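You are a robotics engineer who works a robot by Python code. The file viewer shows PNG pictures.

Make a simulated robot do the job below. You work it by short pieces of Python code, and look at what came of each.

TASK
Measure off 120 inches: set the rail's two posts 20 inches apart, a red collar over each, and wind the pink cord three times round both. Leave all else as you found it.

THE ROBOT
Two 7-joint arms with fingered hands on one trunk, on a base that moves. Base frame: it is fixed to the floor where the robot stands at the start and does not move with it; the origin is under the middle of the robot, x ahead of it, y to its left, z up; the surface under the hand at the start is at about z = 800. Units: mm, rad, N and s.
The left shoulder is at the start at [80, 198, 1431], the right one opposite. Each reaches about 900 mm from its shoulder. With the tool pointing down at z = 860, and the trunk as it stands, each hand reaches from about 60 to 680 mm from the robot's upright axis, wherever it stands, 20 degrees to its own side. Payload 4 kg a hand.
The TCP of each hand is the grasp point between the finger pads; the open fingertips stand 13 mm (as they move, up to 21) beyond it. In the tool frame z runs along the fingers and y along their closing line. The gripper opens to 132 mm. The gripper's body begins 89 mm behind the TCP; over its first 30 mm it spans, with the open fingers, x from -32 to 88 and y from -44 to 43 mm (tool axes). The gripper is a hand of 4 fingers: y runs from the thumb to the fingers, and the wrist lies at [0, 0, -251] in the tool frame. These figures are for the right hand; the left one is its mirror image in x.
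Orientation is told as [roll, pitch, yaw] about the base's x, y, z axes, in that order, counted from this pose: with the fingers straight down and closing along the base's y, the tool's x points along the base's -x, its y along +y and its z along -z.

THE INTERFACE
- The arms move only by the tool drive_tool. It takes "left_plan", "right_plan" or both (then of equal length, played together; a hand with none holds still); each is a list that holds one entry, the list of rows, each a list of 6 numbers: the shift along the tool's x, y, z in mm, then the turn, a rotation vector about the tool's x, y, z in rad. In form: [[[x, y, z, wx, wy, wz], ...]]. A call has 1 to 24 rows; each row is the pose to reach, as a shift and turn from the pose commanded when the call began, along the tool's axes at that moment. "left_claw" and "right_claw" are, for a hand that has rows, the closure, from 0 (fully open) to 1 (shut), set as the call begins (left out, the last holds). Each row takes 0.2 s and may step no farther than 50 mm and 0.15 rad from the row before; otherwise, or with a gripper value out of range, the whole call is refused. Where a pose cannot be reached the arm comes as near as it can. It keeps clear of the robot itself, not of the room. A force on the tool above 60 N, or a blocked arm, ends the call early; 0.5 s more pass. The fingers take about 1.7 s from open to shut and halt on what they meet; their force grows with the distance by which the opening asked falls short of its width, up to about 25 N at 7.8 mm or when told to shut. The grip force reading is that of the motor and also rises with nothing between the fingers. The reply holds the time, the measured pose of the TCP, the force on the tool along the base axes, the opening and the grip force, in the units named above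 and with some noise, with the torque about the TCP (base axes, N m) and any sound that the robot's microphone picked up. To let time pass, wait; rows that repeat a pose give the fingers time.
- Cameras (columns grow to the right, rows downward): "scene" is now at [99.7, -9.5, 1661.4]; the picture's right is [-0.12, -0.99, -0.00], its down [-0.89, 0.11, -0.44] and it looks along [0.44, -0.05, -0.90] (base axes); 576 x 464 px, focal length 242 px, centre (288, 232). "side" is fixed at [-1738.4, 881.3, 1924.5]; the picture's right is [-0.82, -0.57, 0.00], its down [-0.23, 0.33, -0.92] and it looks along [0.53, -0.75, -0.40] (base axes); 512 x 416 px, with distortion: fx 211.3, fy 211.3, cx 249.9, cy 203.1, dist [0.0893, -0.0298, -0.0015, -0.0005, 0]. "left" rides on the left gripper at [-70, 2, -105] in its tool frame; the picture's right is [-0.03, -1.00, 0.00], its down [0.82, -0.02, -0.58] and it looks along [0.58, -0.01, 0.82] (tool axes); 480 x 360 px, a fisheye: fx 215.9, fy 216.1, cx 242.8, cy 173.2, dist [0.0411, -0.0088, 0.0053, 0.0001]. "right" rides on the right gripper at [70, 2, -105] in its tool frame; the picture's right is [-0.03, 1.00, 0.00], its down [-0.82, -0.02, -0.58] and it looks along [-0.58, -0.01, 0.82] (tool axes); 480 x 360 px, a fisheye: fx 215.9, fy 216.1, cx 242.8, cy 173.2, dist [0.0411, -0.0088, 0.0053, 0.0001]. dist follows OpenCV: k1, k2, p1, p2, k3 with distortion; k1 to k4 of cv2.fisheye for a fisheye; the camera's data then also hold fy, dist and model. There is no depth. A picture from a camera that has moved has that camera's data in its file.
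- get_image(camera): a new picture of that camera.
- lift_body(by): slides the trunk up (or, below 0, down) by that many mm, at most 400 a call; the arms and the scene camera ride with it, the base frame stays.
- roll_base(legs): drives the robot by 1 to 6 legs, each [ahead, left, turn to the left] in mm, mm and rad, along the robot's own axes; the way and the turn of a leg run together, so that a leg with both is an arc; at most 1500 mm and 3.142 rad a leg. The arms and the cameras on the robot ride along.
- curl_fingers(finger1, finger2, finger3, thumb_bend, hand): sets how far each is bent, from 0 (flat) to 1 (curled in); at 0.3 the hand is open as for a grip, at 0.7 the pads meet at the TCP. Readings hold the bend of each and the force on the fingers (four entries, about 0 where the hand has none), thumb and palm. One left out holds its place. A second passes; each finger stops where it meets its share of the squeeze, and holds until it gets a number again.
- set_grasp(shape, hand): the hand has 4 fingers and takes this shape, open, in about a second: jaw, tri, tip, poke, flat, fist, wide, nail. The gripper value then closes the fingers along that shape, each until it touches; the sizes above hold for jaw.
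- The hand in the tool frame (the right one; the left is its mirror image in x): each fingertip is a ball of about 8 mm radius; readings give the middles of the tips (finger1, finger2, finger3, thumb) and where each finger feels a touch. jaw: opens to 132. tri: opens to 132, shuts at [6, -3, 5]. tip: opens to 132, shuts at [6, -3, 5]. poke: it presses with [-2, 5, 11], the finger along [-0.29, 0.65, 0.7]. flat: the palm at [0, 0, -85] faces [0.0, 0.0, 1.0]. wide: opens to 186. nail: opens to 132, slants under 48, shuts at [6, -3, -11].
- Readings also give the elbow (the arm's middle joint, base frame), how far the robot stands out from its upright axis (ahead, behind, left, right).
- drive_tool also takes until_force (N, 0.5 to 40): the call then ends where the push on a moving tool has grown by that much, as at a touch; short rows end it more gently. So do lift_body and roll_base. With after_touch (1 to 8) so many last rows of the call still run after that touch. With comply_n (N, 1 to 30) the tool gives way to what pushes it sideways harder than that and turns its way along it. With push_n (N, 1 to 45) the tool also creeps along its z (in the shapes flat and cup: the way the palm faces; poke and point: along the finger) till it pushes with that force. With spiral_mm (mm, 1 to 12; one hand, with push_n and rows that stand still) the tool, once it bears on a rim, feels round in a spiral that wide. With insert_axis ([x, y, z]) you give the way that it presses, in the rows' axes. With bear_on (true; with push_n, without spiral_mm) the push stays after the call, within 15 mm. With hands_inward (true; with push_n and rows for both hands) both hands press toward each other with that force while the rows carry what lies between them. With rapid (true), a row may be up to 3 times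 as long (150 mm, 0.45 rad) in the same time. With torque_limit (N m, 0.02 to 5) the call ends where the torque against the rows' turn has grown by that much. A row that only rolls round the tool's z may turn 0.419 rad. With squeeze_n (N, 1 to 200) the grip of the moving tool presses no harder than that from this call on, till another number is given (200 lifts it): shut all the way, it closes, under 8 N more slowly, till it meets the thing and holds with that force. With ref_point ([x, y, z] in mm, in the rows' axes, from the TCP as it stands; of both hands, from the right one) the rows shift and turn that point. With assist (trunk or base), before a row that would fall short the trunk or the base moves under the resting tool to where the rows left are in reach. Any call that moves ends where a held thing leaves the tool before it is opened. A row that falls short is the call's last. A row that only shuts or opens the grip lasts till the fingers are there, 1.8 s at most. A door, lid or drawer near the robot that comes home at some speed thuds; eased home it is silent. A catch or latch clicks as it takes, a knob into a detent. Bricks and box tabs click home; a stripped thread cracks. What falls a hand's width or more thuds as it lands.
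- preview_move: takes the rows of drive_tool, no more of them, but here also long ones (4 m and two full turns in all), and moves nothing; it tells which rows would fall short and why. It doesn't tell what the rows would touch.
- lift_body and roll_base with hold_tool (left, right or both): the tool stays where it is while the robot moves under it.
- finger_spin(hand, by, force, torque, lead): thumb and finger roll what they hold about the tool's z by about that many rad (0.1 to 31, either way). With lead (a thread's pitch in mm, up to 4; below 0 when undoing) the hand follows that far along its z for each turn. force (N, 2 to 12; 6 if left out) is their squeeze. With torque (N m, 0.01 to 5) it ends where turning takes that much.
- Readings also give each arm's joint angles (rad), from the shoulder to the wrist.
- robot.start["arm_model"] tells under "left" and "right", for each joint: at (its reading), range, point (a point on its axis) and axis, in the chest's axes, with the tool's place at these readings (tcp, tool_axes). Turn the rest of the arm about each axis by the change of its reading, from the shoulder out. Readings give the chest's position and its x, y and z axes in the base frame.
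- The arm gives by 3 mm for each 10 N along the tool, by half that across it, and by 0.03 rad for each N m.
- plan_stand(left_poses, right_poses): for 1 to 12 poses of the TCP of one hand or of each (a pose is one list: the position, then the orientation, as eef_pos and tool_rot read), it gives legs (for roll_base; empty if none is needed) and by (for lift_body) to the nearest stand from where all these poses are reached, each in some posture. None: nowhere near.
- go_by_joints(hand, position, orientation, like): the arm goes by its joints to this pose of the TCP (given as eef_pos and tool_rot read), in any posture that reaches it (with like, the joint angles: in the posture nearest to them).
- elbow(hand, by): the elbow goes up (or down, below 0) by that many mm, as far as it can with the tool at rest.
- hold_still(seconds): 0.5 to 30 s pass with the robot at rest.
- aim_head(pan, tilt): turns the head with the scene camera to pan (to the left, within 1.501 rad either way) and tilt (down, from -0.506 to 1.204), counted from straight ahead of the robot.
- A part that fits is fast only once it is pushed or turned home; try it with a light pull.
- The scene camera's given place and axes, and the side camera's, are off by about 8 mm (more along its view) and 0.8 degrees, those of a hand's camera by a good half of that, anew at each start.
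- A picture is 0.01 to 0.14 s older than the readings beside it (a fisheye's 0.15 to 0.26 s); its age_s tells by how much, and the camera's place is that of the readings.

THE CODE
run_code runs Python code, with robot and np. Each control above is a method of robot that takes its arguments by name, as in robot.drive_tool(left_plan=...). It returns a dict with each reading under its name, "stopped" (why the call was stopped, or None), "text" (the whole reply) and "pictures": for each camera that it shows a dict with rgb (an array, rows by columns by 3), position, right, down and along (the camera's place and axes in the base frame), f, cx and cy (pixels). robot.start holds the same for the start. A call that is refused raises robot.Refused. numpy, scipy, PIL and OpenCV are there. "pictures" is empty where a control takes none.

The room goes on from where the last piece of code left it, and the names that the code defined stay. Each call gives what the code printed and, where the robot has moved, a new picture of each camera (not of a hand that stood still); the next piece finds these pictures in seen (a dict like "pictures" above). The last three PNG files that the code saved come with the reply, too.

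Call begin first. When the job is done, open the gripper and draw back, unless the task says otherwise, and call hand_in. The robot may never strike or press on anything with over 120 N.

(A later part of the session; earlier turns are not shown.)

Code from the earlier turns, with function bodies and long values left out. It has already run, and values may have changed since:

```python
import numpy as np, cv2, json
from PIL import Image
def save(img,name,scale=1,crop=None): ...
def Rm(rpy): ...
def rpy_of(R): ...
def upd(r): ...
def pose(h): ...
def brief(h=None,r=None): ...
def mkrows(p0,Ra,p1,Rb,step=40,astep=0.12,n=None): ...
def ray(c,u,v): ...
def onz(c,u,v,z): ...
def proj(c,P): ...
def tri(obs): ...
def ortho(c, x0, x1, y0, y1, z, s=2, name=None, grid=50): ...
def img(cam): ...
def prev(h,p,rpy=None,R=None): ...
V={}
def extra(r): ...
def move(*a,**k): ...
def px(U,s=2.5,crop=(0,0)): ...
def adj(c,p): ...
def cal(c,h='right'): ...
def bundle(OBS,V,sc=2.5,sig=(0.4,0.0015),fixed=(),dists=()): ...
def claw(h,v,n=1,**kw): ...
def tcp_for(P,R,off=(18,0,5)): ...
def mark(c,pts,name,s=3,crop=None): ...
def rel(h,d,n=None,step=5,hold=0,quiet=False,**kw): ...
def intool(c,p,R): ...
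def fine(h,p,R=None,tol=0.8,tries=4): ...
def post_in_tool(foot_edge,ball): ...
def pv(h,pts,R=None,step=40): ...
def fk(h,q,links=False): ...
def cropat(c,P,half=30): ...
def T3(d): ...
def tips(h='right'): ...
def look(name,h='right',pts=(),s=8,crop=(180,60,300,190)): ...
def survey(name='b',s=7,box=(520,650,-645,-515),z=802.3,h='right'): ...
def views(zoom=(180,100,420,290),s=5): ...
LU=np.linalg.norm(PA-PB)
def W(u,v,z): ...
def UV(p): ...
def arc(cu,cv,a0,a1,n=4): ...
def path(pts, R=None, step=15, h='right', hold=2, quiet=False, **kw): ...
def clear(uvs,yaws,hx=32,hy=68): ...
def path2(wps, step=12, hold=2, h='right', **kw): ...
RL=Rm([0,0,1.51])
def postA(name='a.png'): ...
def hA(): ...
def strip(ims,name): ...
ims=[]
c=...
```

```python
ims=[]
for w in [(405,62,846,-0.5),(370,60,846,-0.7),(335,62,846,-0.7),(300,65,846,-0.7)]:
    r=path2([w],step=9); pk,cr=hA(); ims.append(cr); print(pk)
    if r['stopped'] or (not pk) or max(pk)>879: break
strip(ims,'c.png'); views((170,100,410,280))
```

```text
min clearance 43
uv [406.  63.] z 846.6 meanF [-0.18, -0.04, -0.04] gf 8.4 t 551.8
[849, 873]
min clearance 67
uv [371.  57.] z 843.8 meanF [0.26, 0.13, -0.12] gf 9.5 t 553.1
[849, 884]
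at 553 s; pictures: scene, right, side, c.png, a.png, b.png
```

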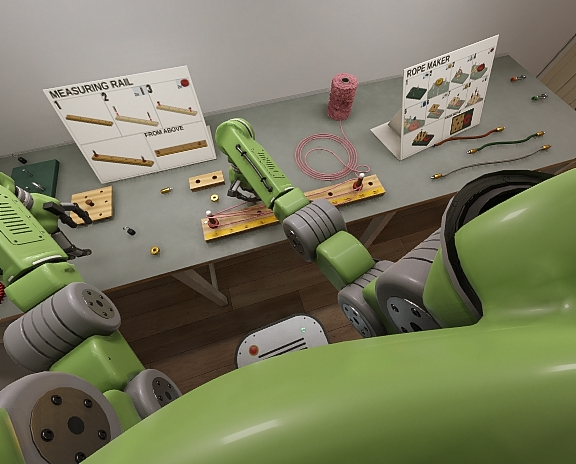

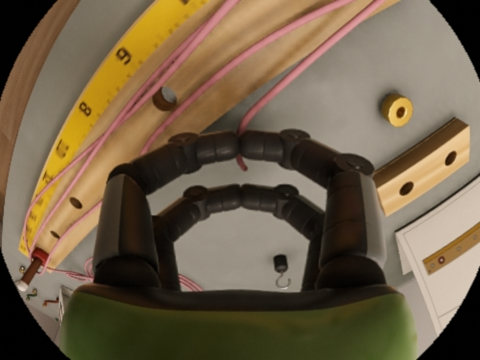

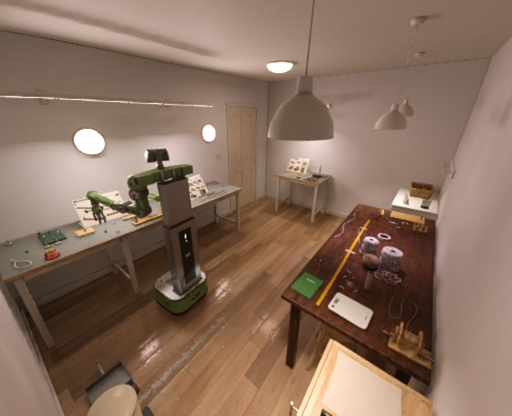

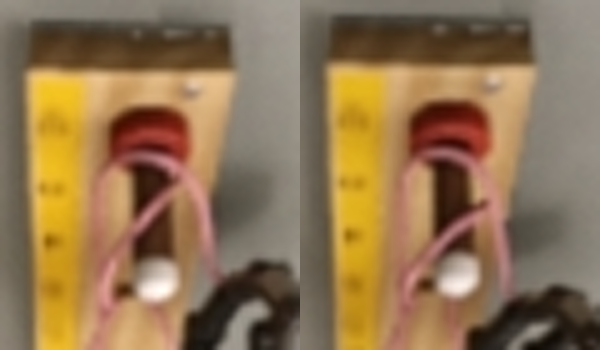

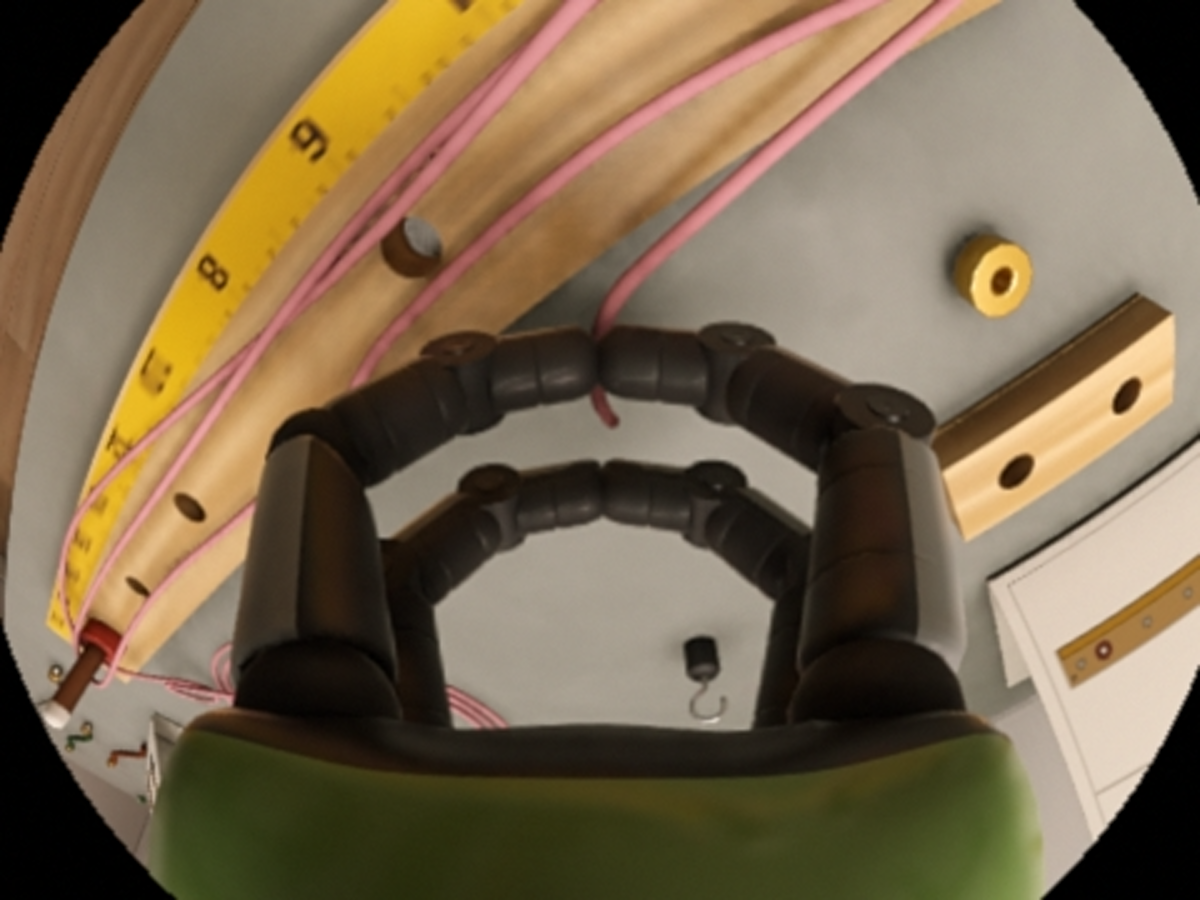

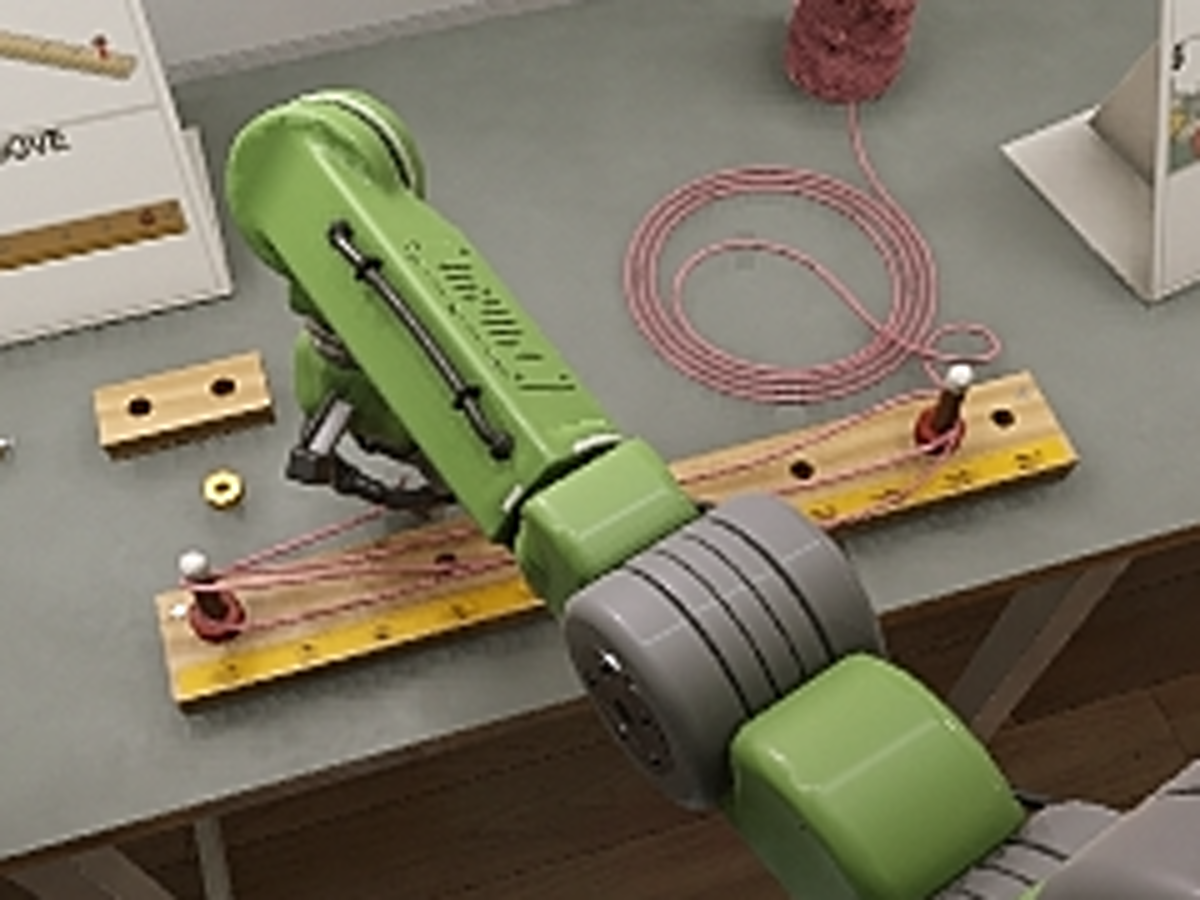

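```python
r=path2([(378,62,844,0.0)],step=9); print(hA()[0])
claw('left',0.92,8)
r=path([W(640,-10,975),W(LU,0,945)],RL,step=20,h='left')
print(r['stopped'],r['left_grip_width'],r['left_fingertips'])
c=img('left'); V['l']=c; mark(cal(c,'left'),[W(LU,0,898),W(LU,0,838.5)],'a.png',5,(140,20,360,240))
c=img('scene'); save(c,'b.png',5,(120,100,360,280))
```

```text
min clearance 60
uv [378.  64.] z 846.6 meanF [0.2, -0.12, -0.54] gf 9.6 t 555.3
[854]
uv [509.   0.] z 942.3 F [-0.2, 0.0, 0.2] meanF [-0.18, -0.2, -0.25] gf 0.0 t 563.4
None 11.2 [[-17.6, 12.2, -10.6], [18.2, 13.3, -11.3], [17.7, -13.8, -11.3], [-17.8, -12.7, -11.6]]
at 564 s; pictures: scene, right, left, side, a.png, b.png
```

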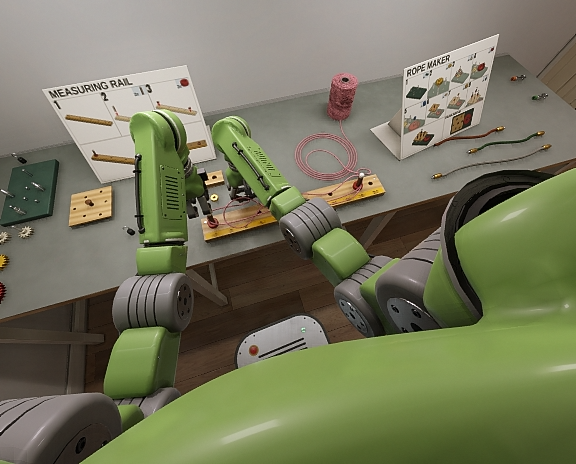

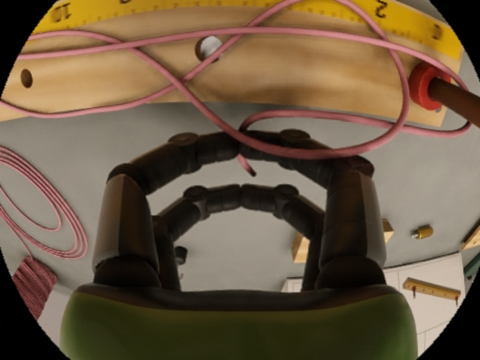

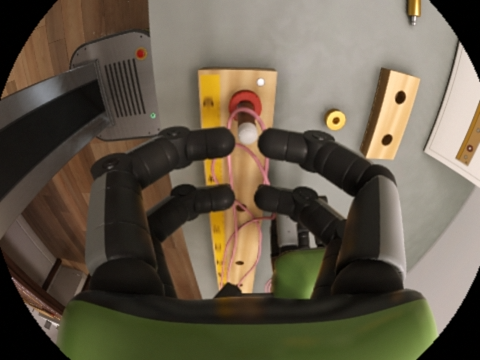

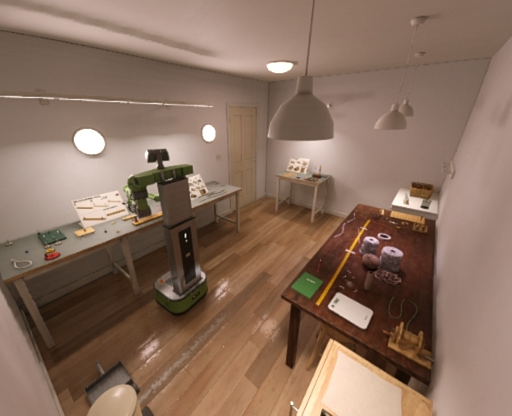

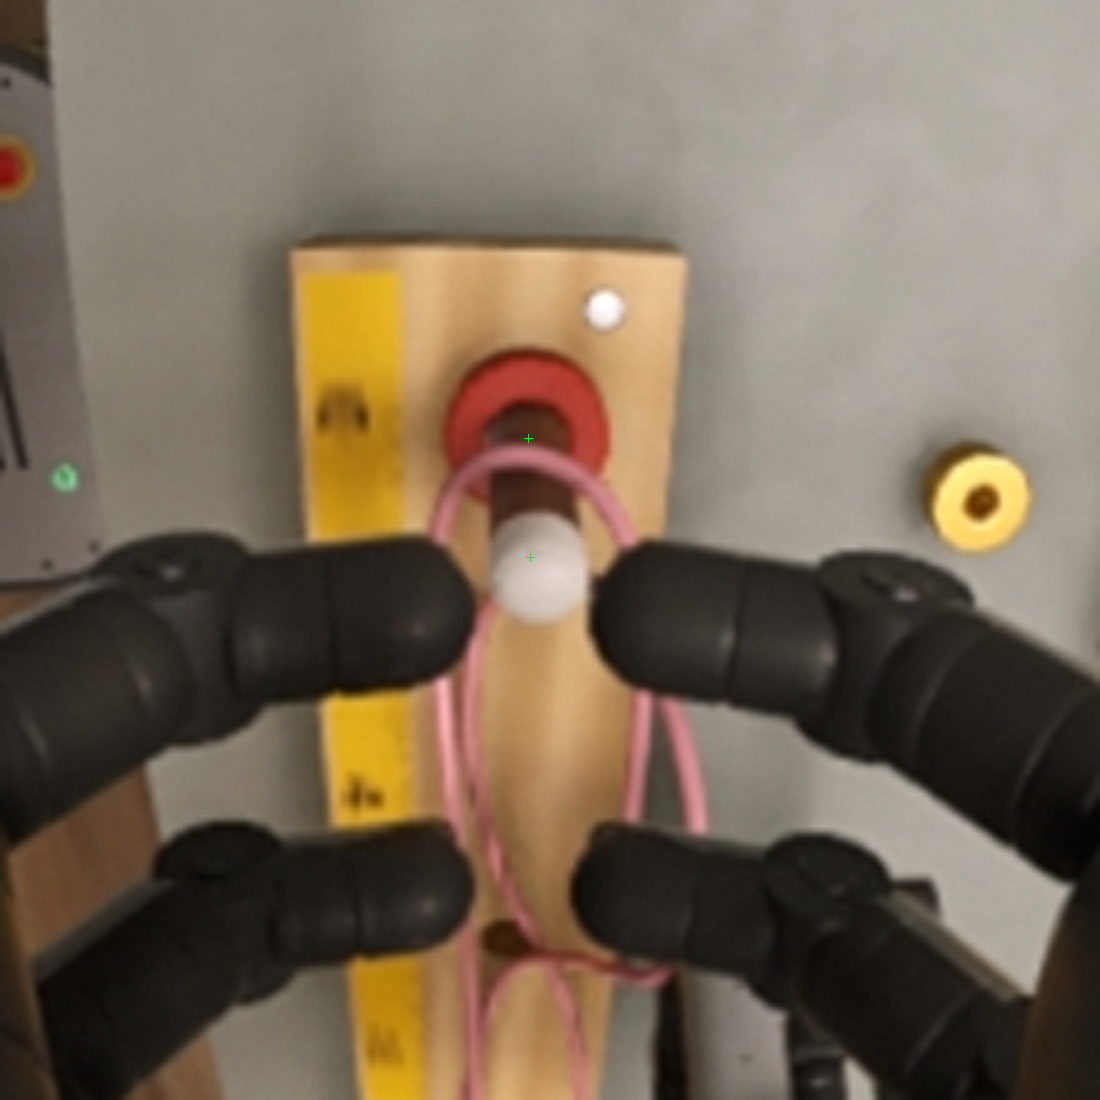

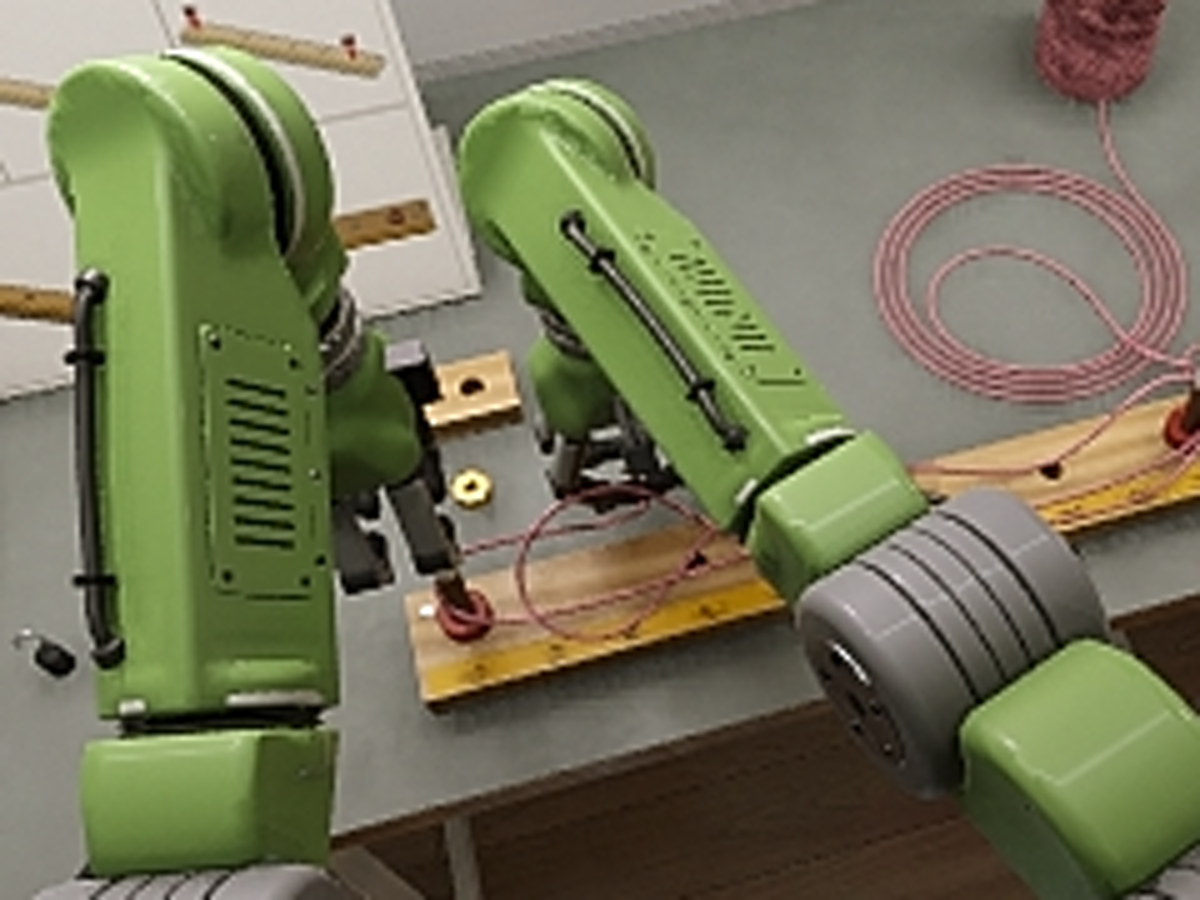

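```python
r=path([W(560,0,960),W(660,0,975)],RL,step=20,h='left'); claw('left',0.45,5)
r=path2([(360,100,846,-0.2),(295,115,846,-0.5)],step=10)
print(robot.start['arm_model']['right'] if False else [j['range'] for j in robot.start['arm_model']['right']['joints']] if 'joints' in robot.start['arm_model']['right'] else robot.start['arm_model']['right'])
print(r['right_joint angles'])
c=img('left'); V['l']=c; save(c,'c.png',5,(140,120,360,320))
views((170,100,410,280))
```

```text
uv [660.  -0.] z 975.8 F [-0.2, 0.5, -0.6] meanF [0.29, 0.14, -0.23] gf 0.0 t 566.4
min clearance 71
uv [296. 116.] z 847.9 meanF [0.35, 0.28, -0.24] gf 8.6 t 571.5
{'at': [0.49498, -0.75765, 1.31895, 1.17286, 0.74822, -2.15251, -1.3179], 'range': [[-1.8675, 1.8675], [-1.15192, 2.16421], [-0.45379, 1.65806], [0.03491, 2.56563], [-2.86234, 2.86234], [-2.86234, 2.86234], [-3.00197, 3.00197]], 'point': [[77.1, -196.3, 100.5], [77.3, -196.4, 0.4], [-24.0, -141.7, -121.8], [81.7, -198.7, -244.5], [171.7, -247.3, -264.0], [351.8, -344.5, -229.8], [352.0, -344.6, -299.8]], 'axis': [[0.0019, -0.0008, -1.0], [-0.475, -0.88, -0.0002], [-0.475, -0.88, -0.0002], [-0.475, -0.88, -0.0002], [0.8679, -0.4686, 0.1648], [0.2181, -0.8389, -0.4988], [0.0028, -0.0009, -1.0]], 'slides': [False, False, False, False, False, False, False], 'tcp': [352.5, -344.7, -481.1], 'tool_axes': [[-1.0, 0.0, -0.0028], [0.0001, 1.0, -0.0009], [0.0028, -0.0009, -1.0]]}
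[-0.087, 0.38, 0.88, 0.375, 0.663, -1.993, -0.328]
at 572 s; pictures: scene, right, left, side, c.png, a.png, b.png
```

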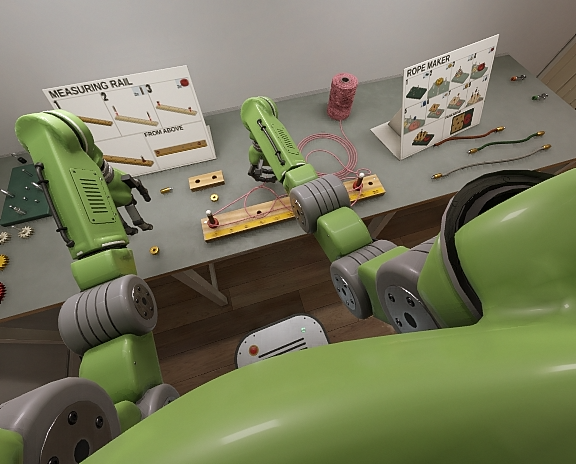

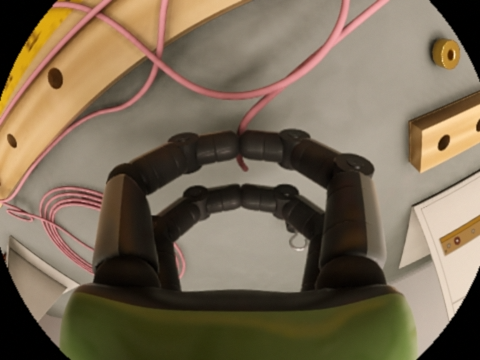

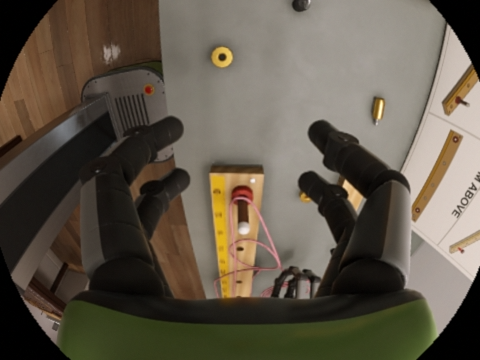

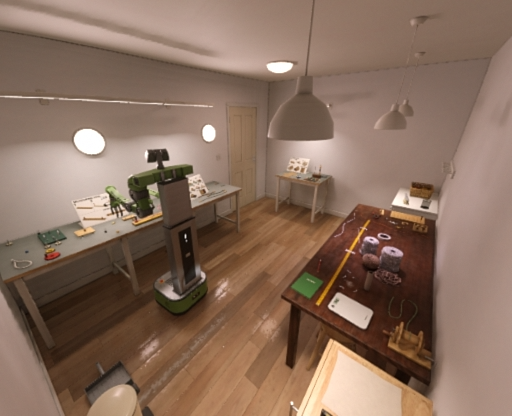

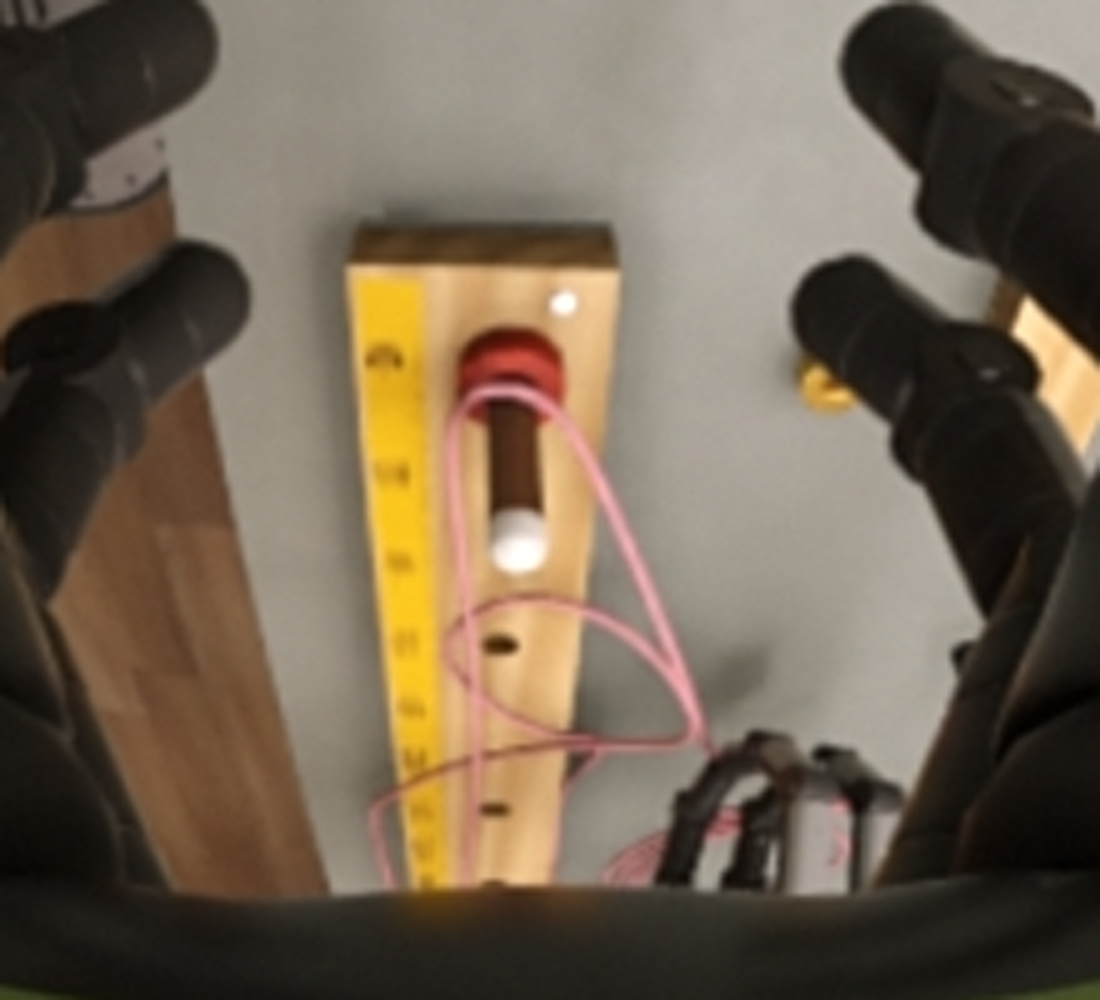

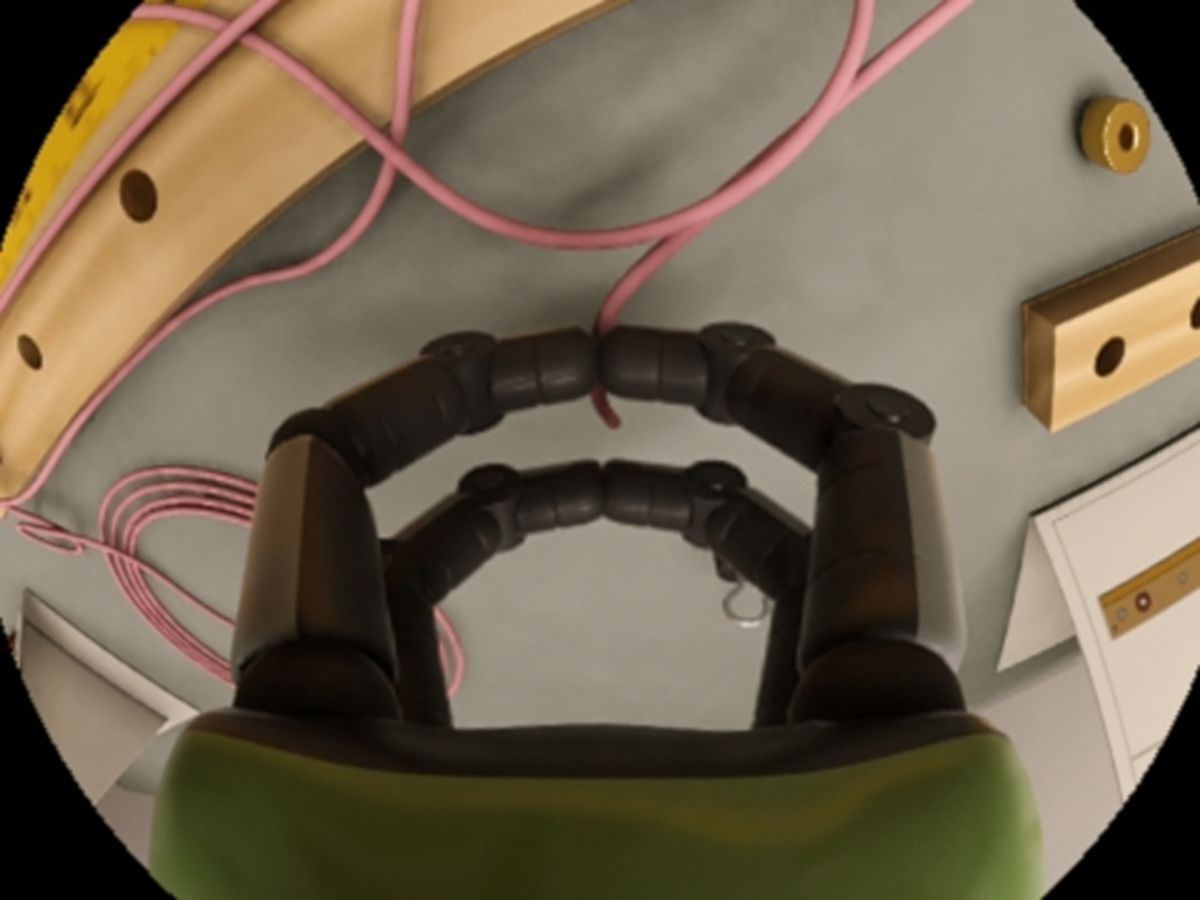

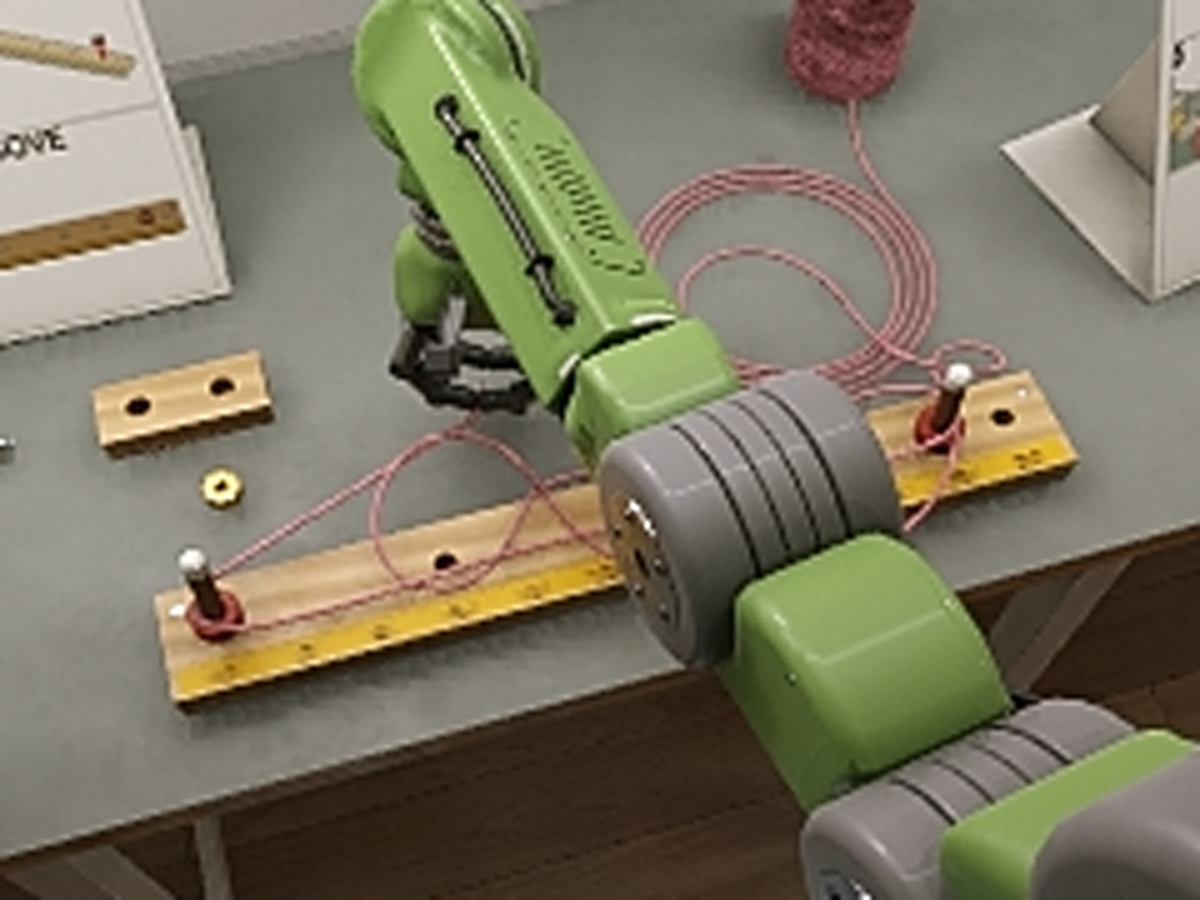

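```python
ims=[]
def rs(): 
    c=img('right'); V['r']=c; return cv2.resize(np.asarray(c['rgb']).astype(np.uint8),None,fx=1.25,fy=1.25,interpolation=cv2.INTER_CUBIC)
def grid2(ims,name):
    ims=list(ims)
    if len(ims)%2: ims.append(np.zeros_like(ims[0]))
    Image.fromarray(np.vstack([np.hstack(ims[i:i+2]) for i in range(0,len(ims),2)])).save(name)
for w in [(280,125,870,0.4),(270,125,885,1.2),(270,110,890,1.7),(275,95,890,2.1)]:
    r=path2([w],step=8); ims.append(rs()); print(r['right_joint angles'],r['stopped'])
    if r['stopped']: break
grid2(ims,'a.png')
c=img('left'); V['l']=c; save(c,'c.png',5,(140,120,360,320))
c=img('scene'); save(c,'b.png',5,(170,100,410,280))
```

```text
min clearance 166
uv [281. 126.] z 870.4 meanF [0.23, 0.09, -0.25] gf 8.4 t 574.3
[-0.058, 0.435, 0.808, 0.466, 0.719, -2.108, -1.182] None
min clearance 180
uv [269. 123.] z 883.5 meanF [0.21, -0.06, -0.16] gf 8.9 t 576.7
[-0.037, 0.438, 0.764, 0.569, 0.787, -2.218, -1.944] None
min clearance 194
uv [270. 110.] z 890.3 meanF [-0.41, -0.27, -0.12] gf 9.3 t 578.2
[-0.045, 0.356, 0.803, 0.679, 0.848, -2.316, -2.37] None
min clearance 206
uv [275.  94.] z 889.9 meanF [0.11, -0.44, -0.39] gf 8.7 t 579.8
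[-0.054, 0.304, 0.808, 0.759, 0.902, -2.388, -2.707] None
at 580 s; pictures: scene, right, side, a.png, c.png, b.png
```

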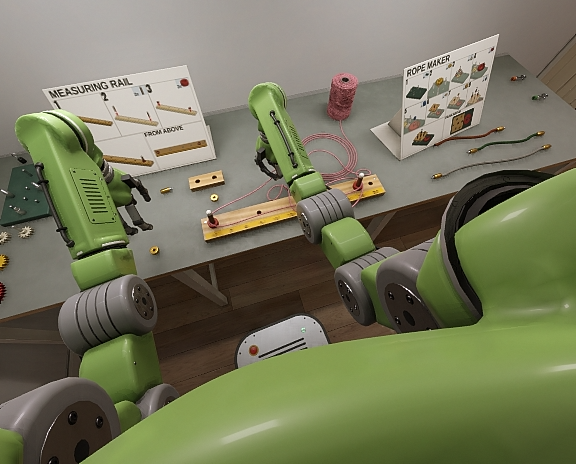

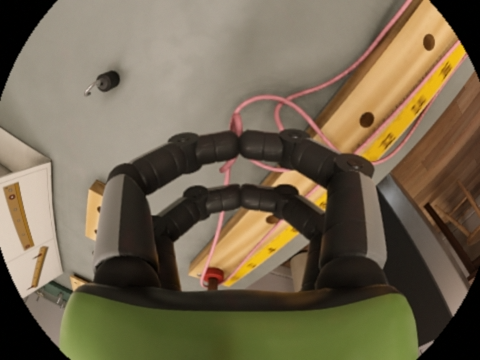

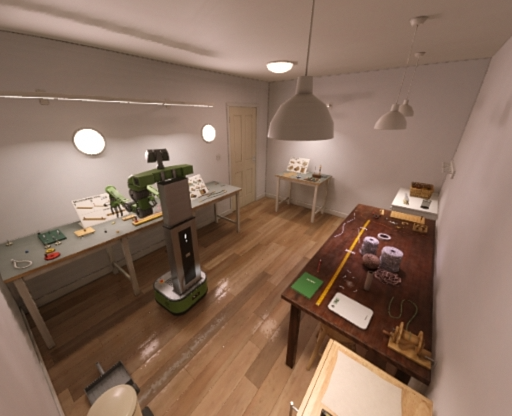

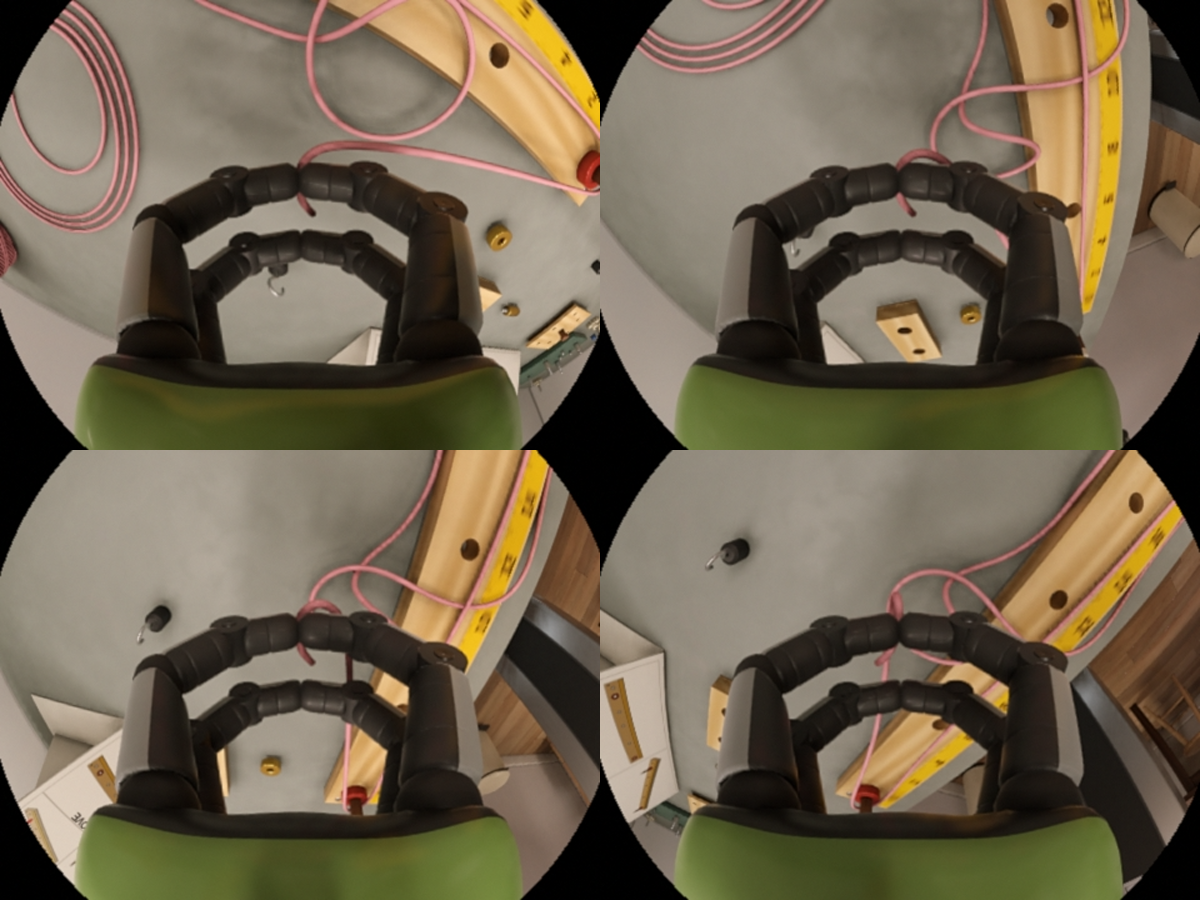

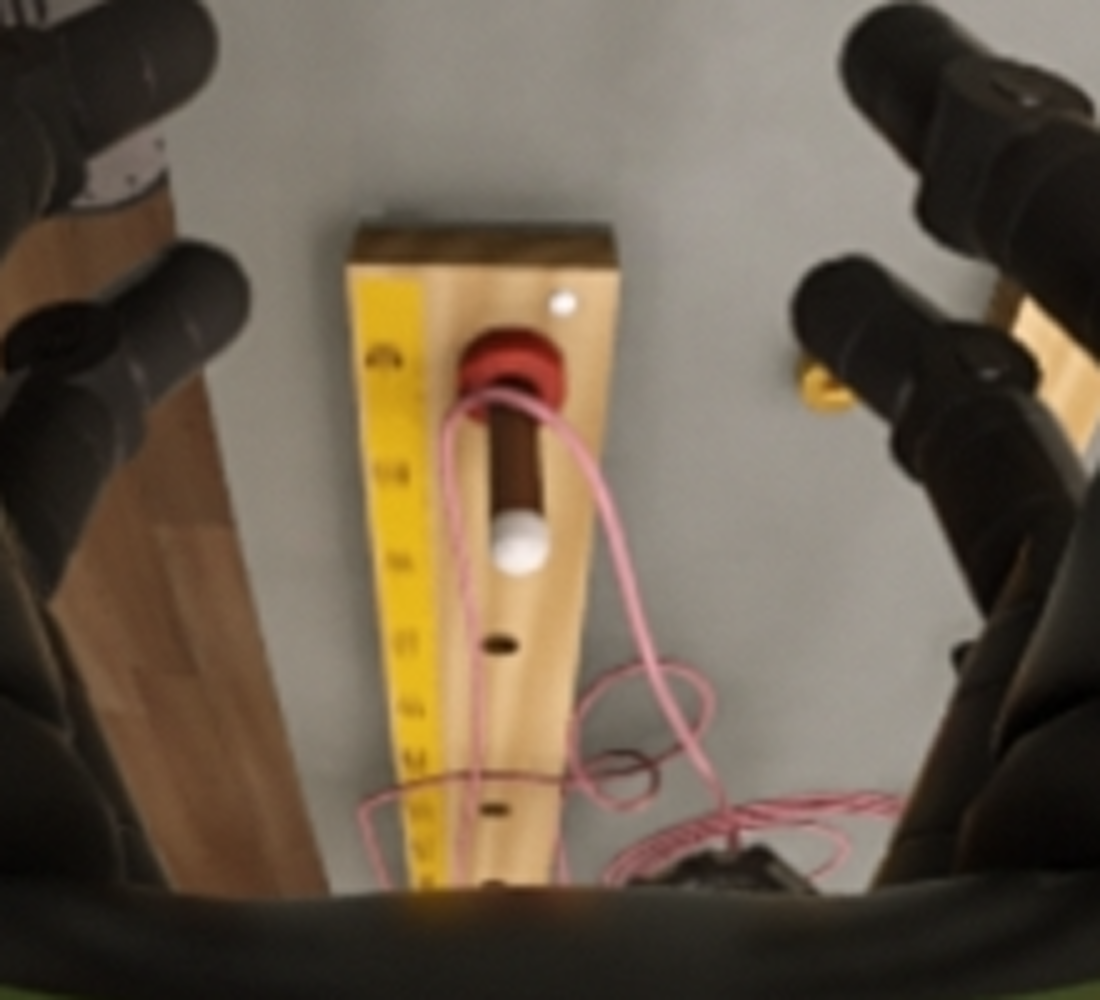

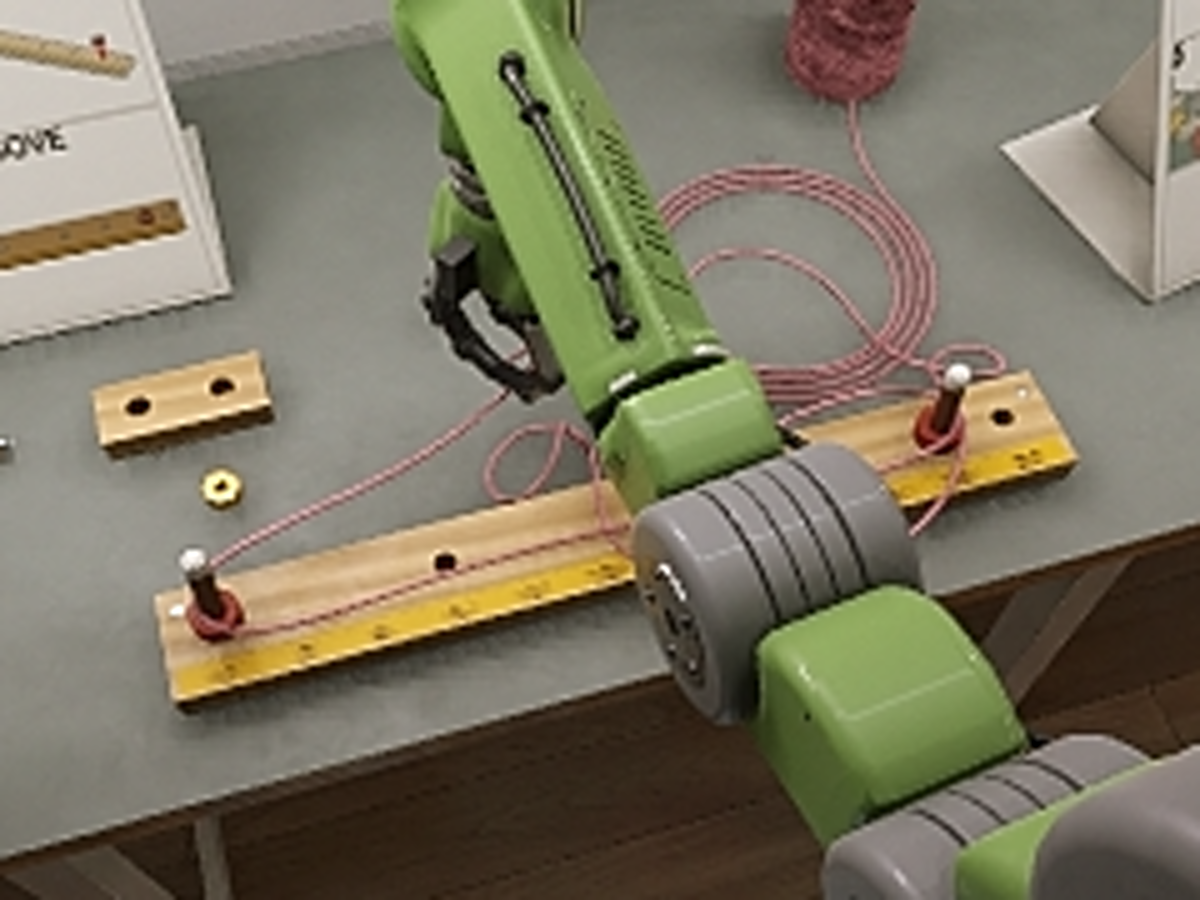

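```python
r=upd(robot.roll_base(legs=[[55,0,0]],hold_tool='right')); print(r['robot x, y, heading'],r['right_joint angles'],r['stopped'])
q7=r['right_joint angles'][6]; ps=rpy_of(pose('right')[1])[2]+(q7+2.96); print(ps)
ims=[]
r=path2([(280,90,885,ps)],step=8); ims.append(rs()); print(r['right_joint angles'],r['stopped'])
r=path2([(295,128,850,ps)],step=8); ims.append(rs()); print(r['right_joint angles'],r['stopped'])
r=path2([(298,130,818,ps)],step=6); ims.append(rs()); print(r['right_joint angles'],r['stopped'])
grid2(ims,'a.png')
c=img('scene'); save(c,'b.png',5,(170,110,410,290))
```

```text
[-41.6, -174.5, 0.008] [-0.059, 0.012, 1.033, 0.888, 0.993, -2.508, -2.609] None
2.4429999999999996
min clearance 178
uv [279.  90.] z 885.5 meanF [0.02, -0.16, -0.14] gf 9.6 t 583.2
[-0.073, 0.019, 0.974, 0.955, 1.018, -2.543, -2.922] None
min clearance 179
uv [295. 129.] z 848.4 meanF [-0.22, -0.01, -0.22] gf 9.2 t 585.2
[-0.091, 0.272, 0.583, 1.021, 0.899, -2.379, -3.025] None
min clearance 190
uv [298. 129.] z 820.2 meanF [-0.06, 0.21, -0.08] gf 9.1 t 586.9
[-0.101, 0.414, 0.225, 1.218, 0.873, -2.354, -3.025] None
at 587 s; pictures: scene, right, left, side, a.png, b.png
```

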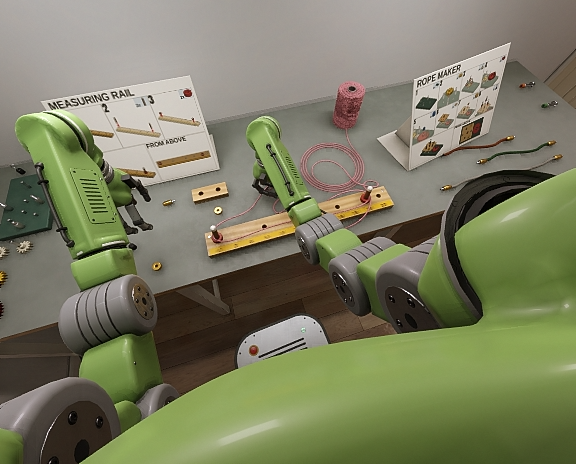

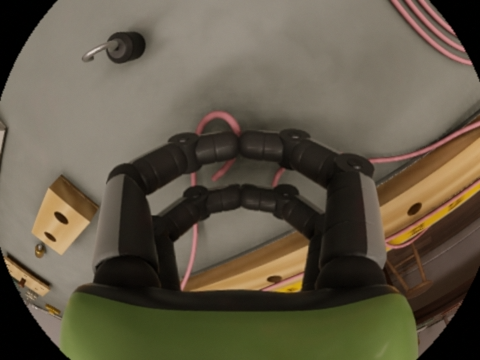

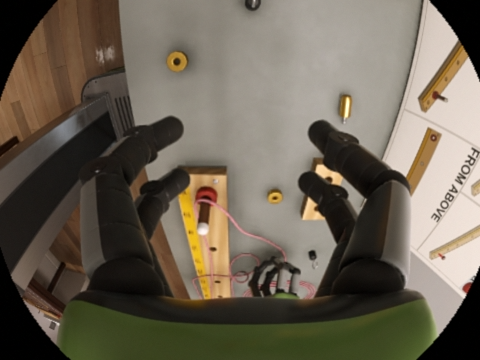

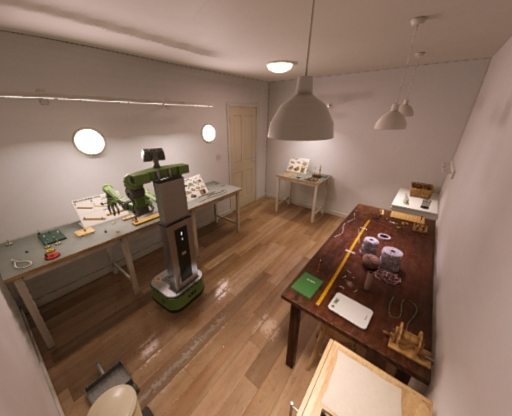

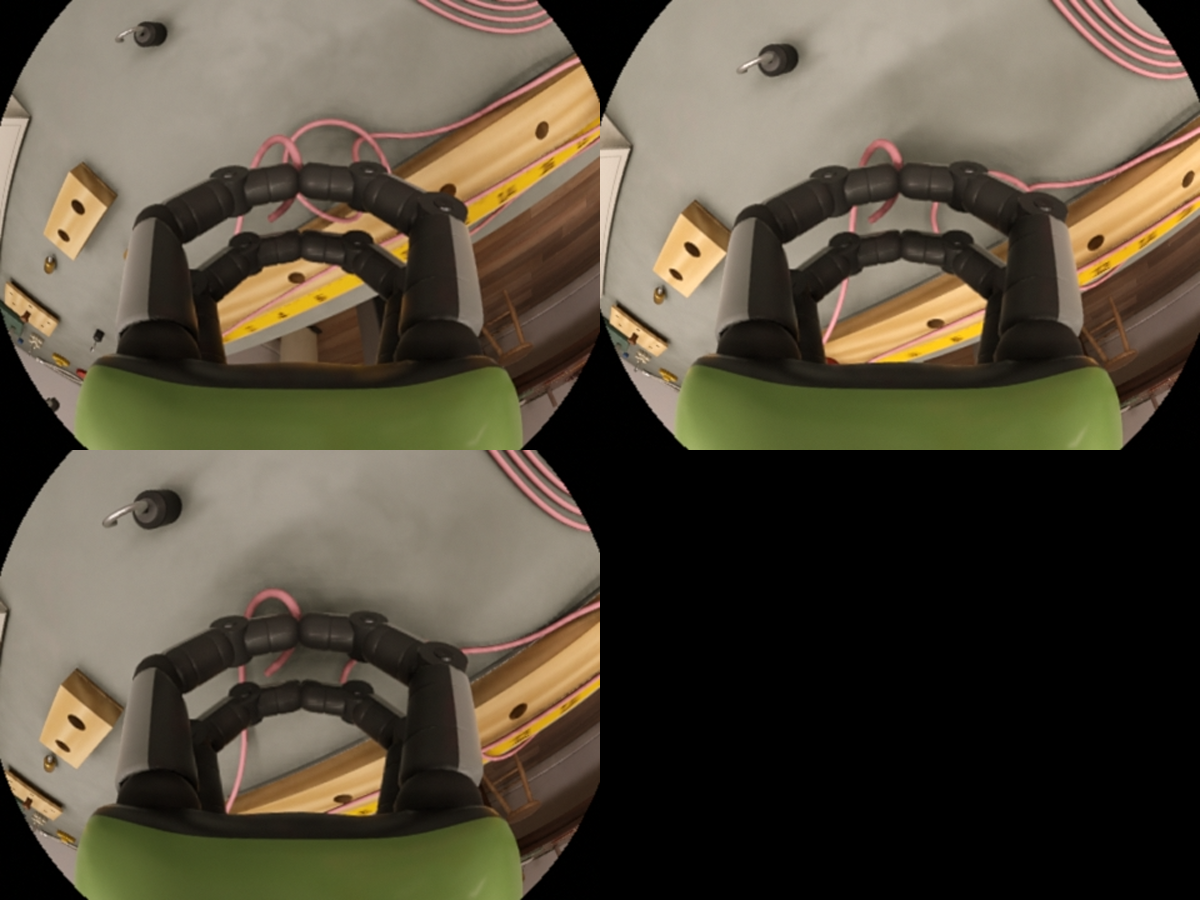

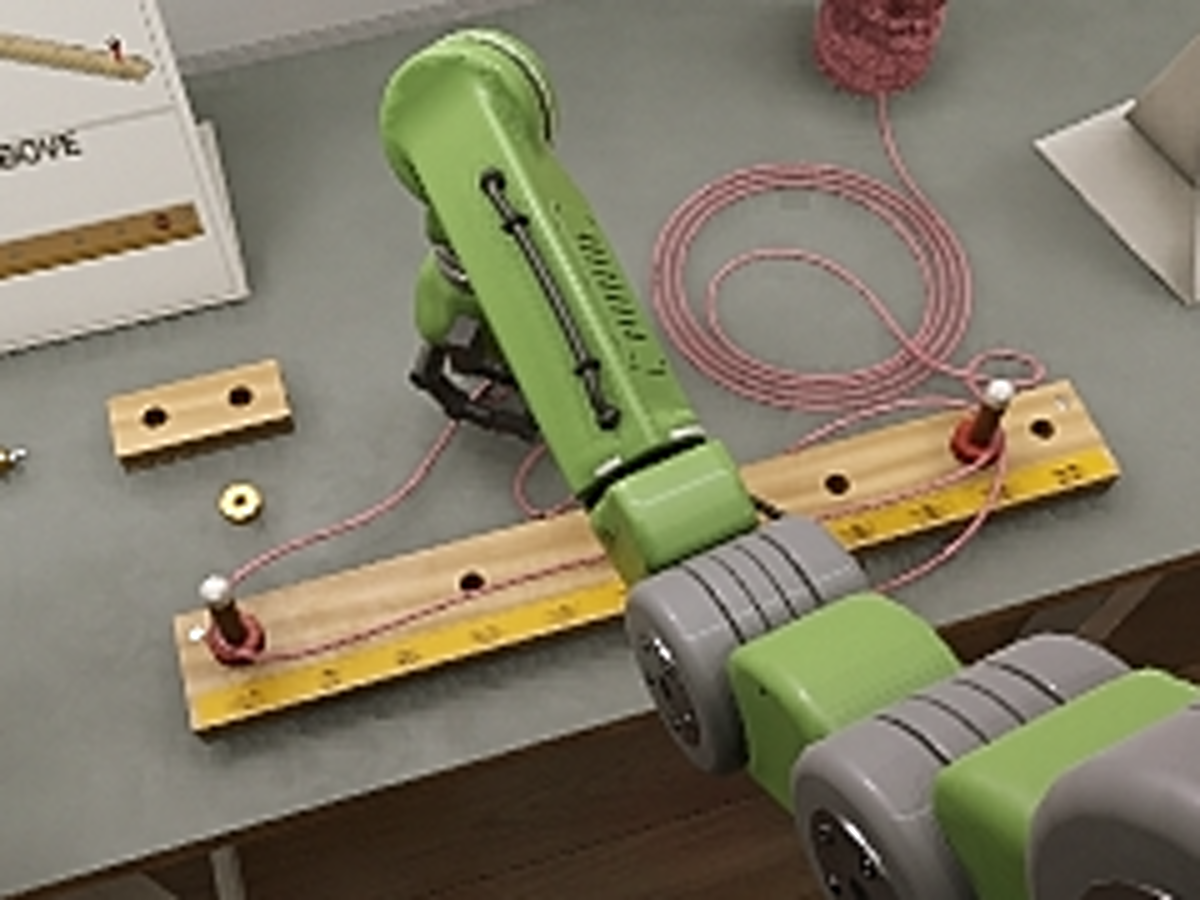

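```python
claw('right',0.65,8)
ims=[rs()]
r=path2([(298,130,900,2.3)],step=12); ims.append(rs())
r=path2([(250,130,930,0.6),(230,130,930,-1.1)],step=15); ims.append(rs()); print(r['right_joint angles'],r['stopped'])
grid2(ims,'a.png')
c=img('scene'); save(c,'b.png',5,(170,110,410,290))
c=img('left'); V['l']=c; save(c,'c.png',5,(140,140,360,320))
```

```text
min clearance 191
uv [299. 131.] z 901.7 meanF [0.22, -0.27, 0.14] gf 0.1 t 591.2
min clearance 181
uv [243. 130.] z 927.8 meanF [0.2, -0.37, 0.17] gf 0.0 t 596.4
uv [232. 130.] z 932.3 meanF [0.0, 0.28, 0.0] gf 0.0 t 599.8
[0.037, 0.11, 1.323, 0.4, 0.855, -2.32, 0.353] None
at 600 s; pictures: scene, right, side, a.png, b.png, c.png
```

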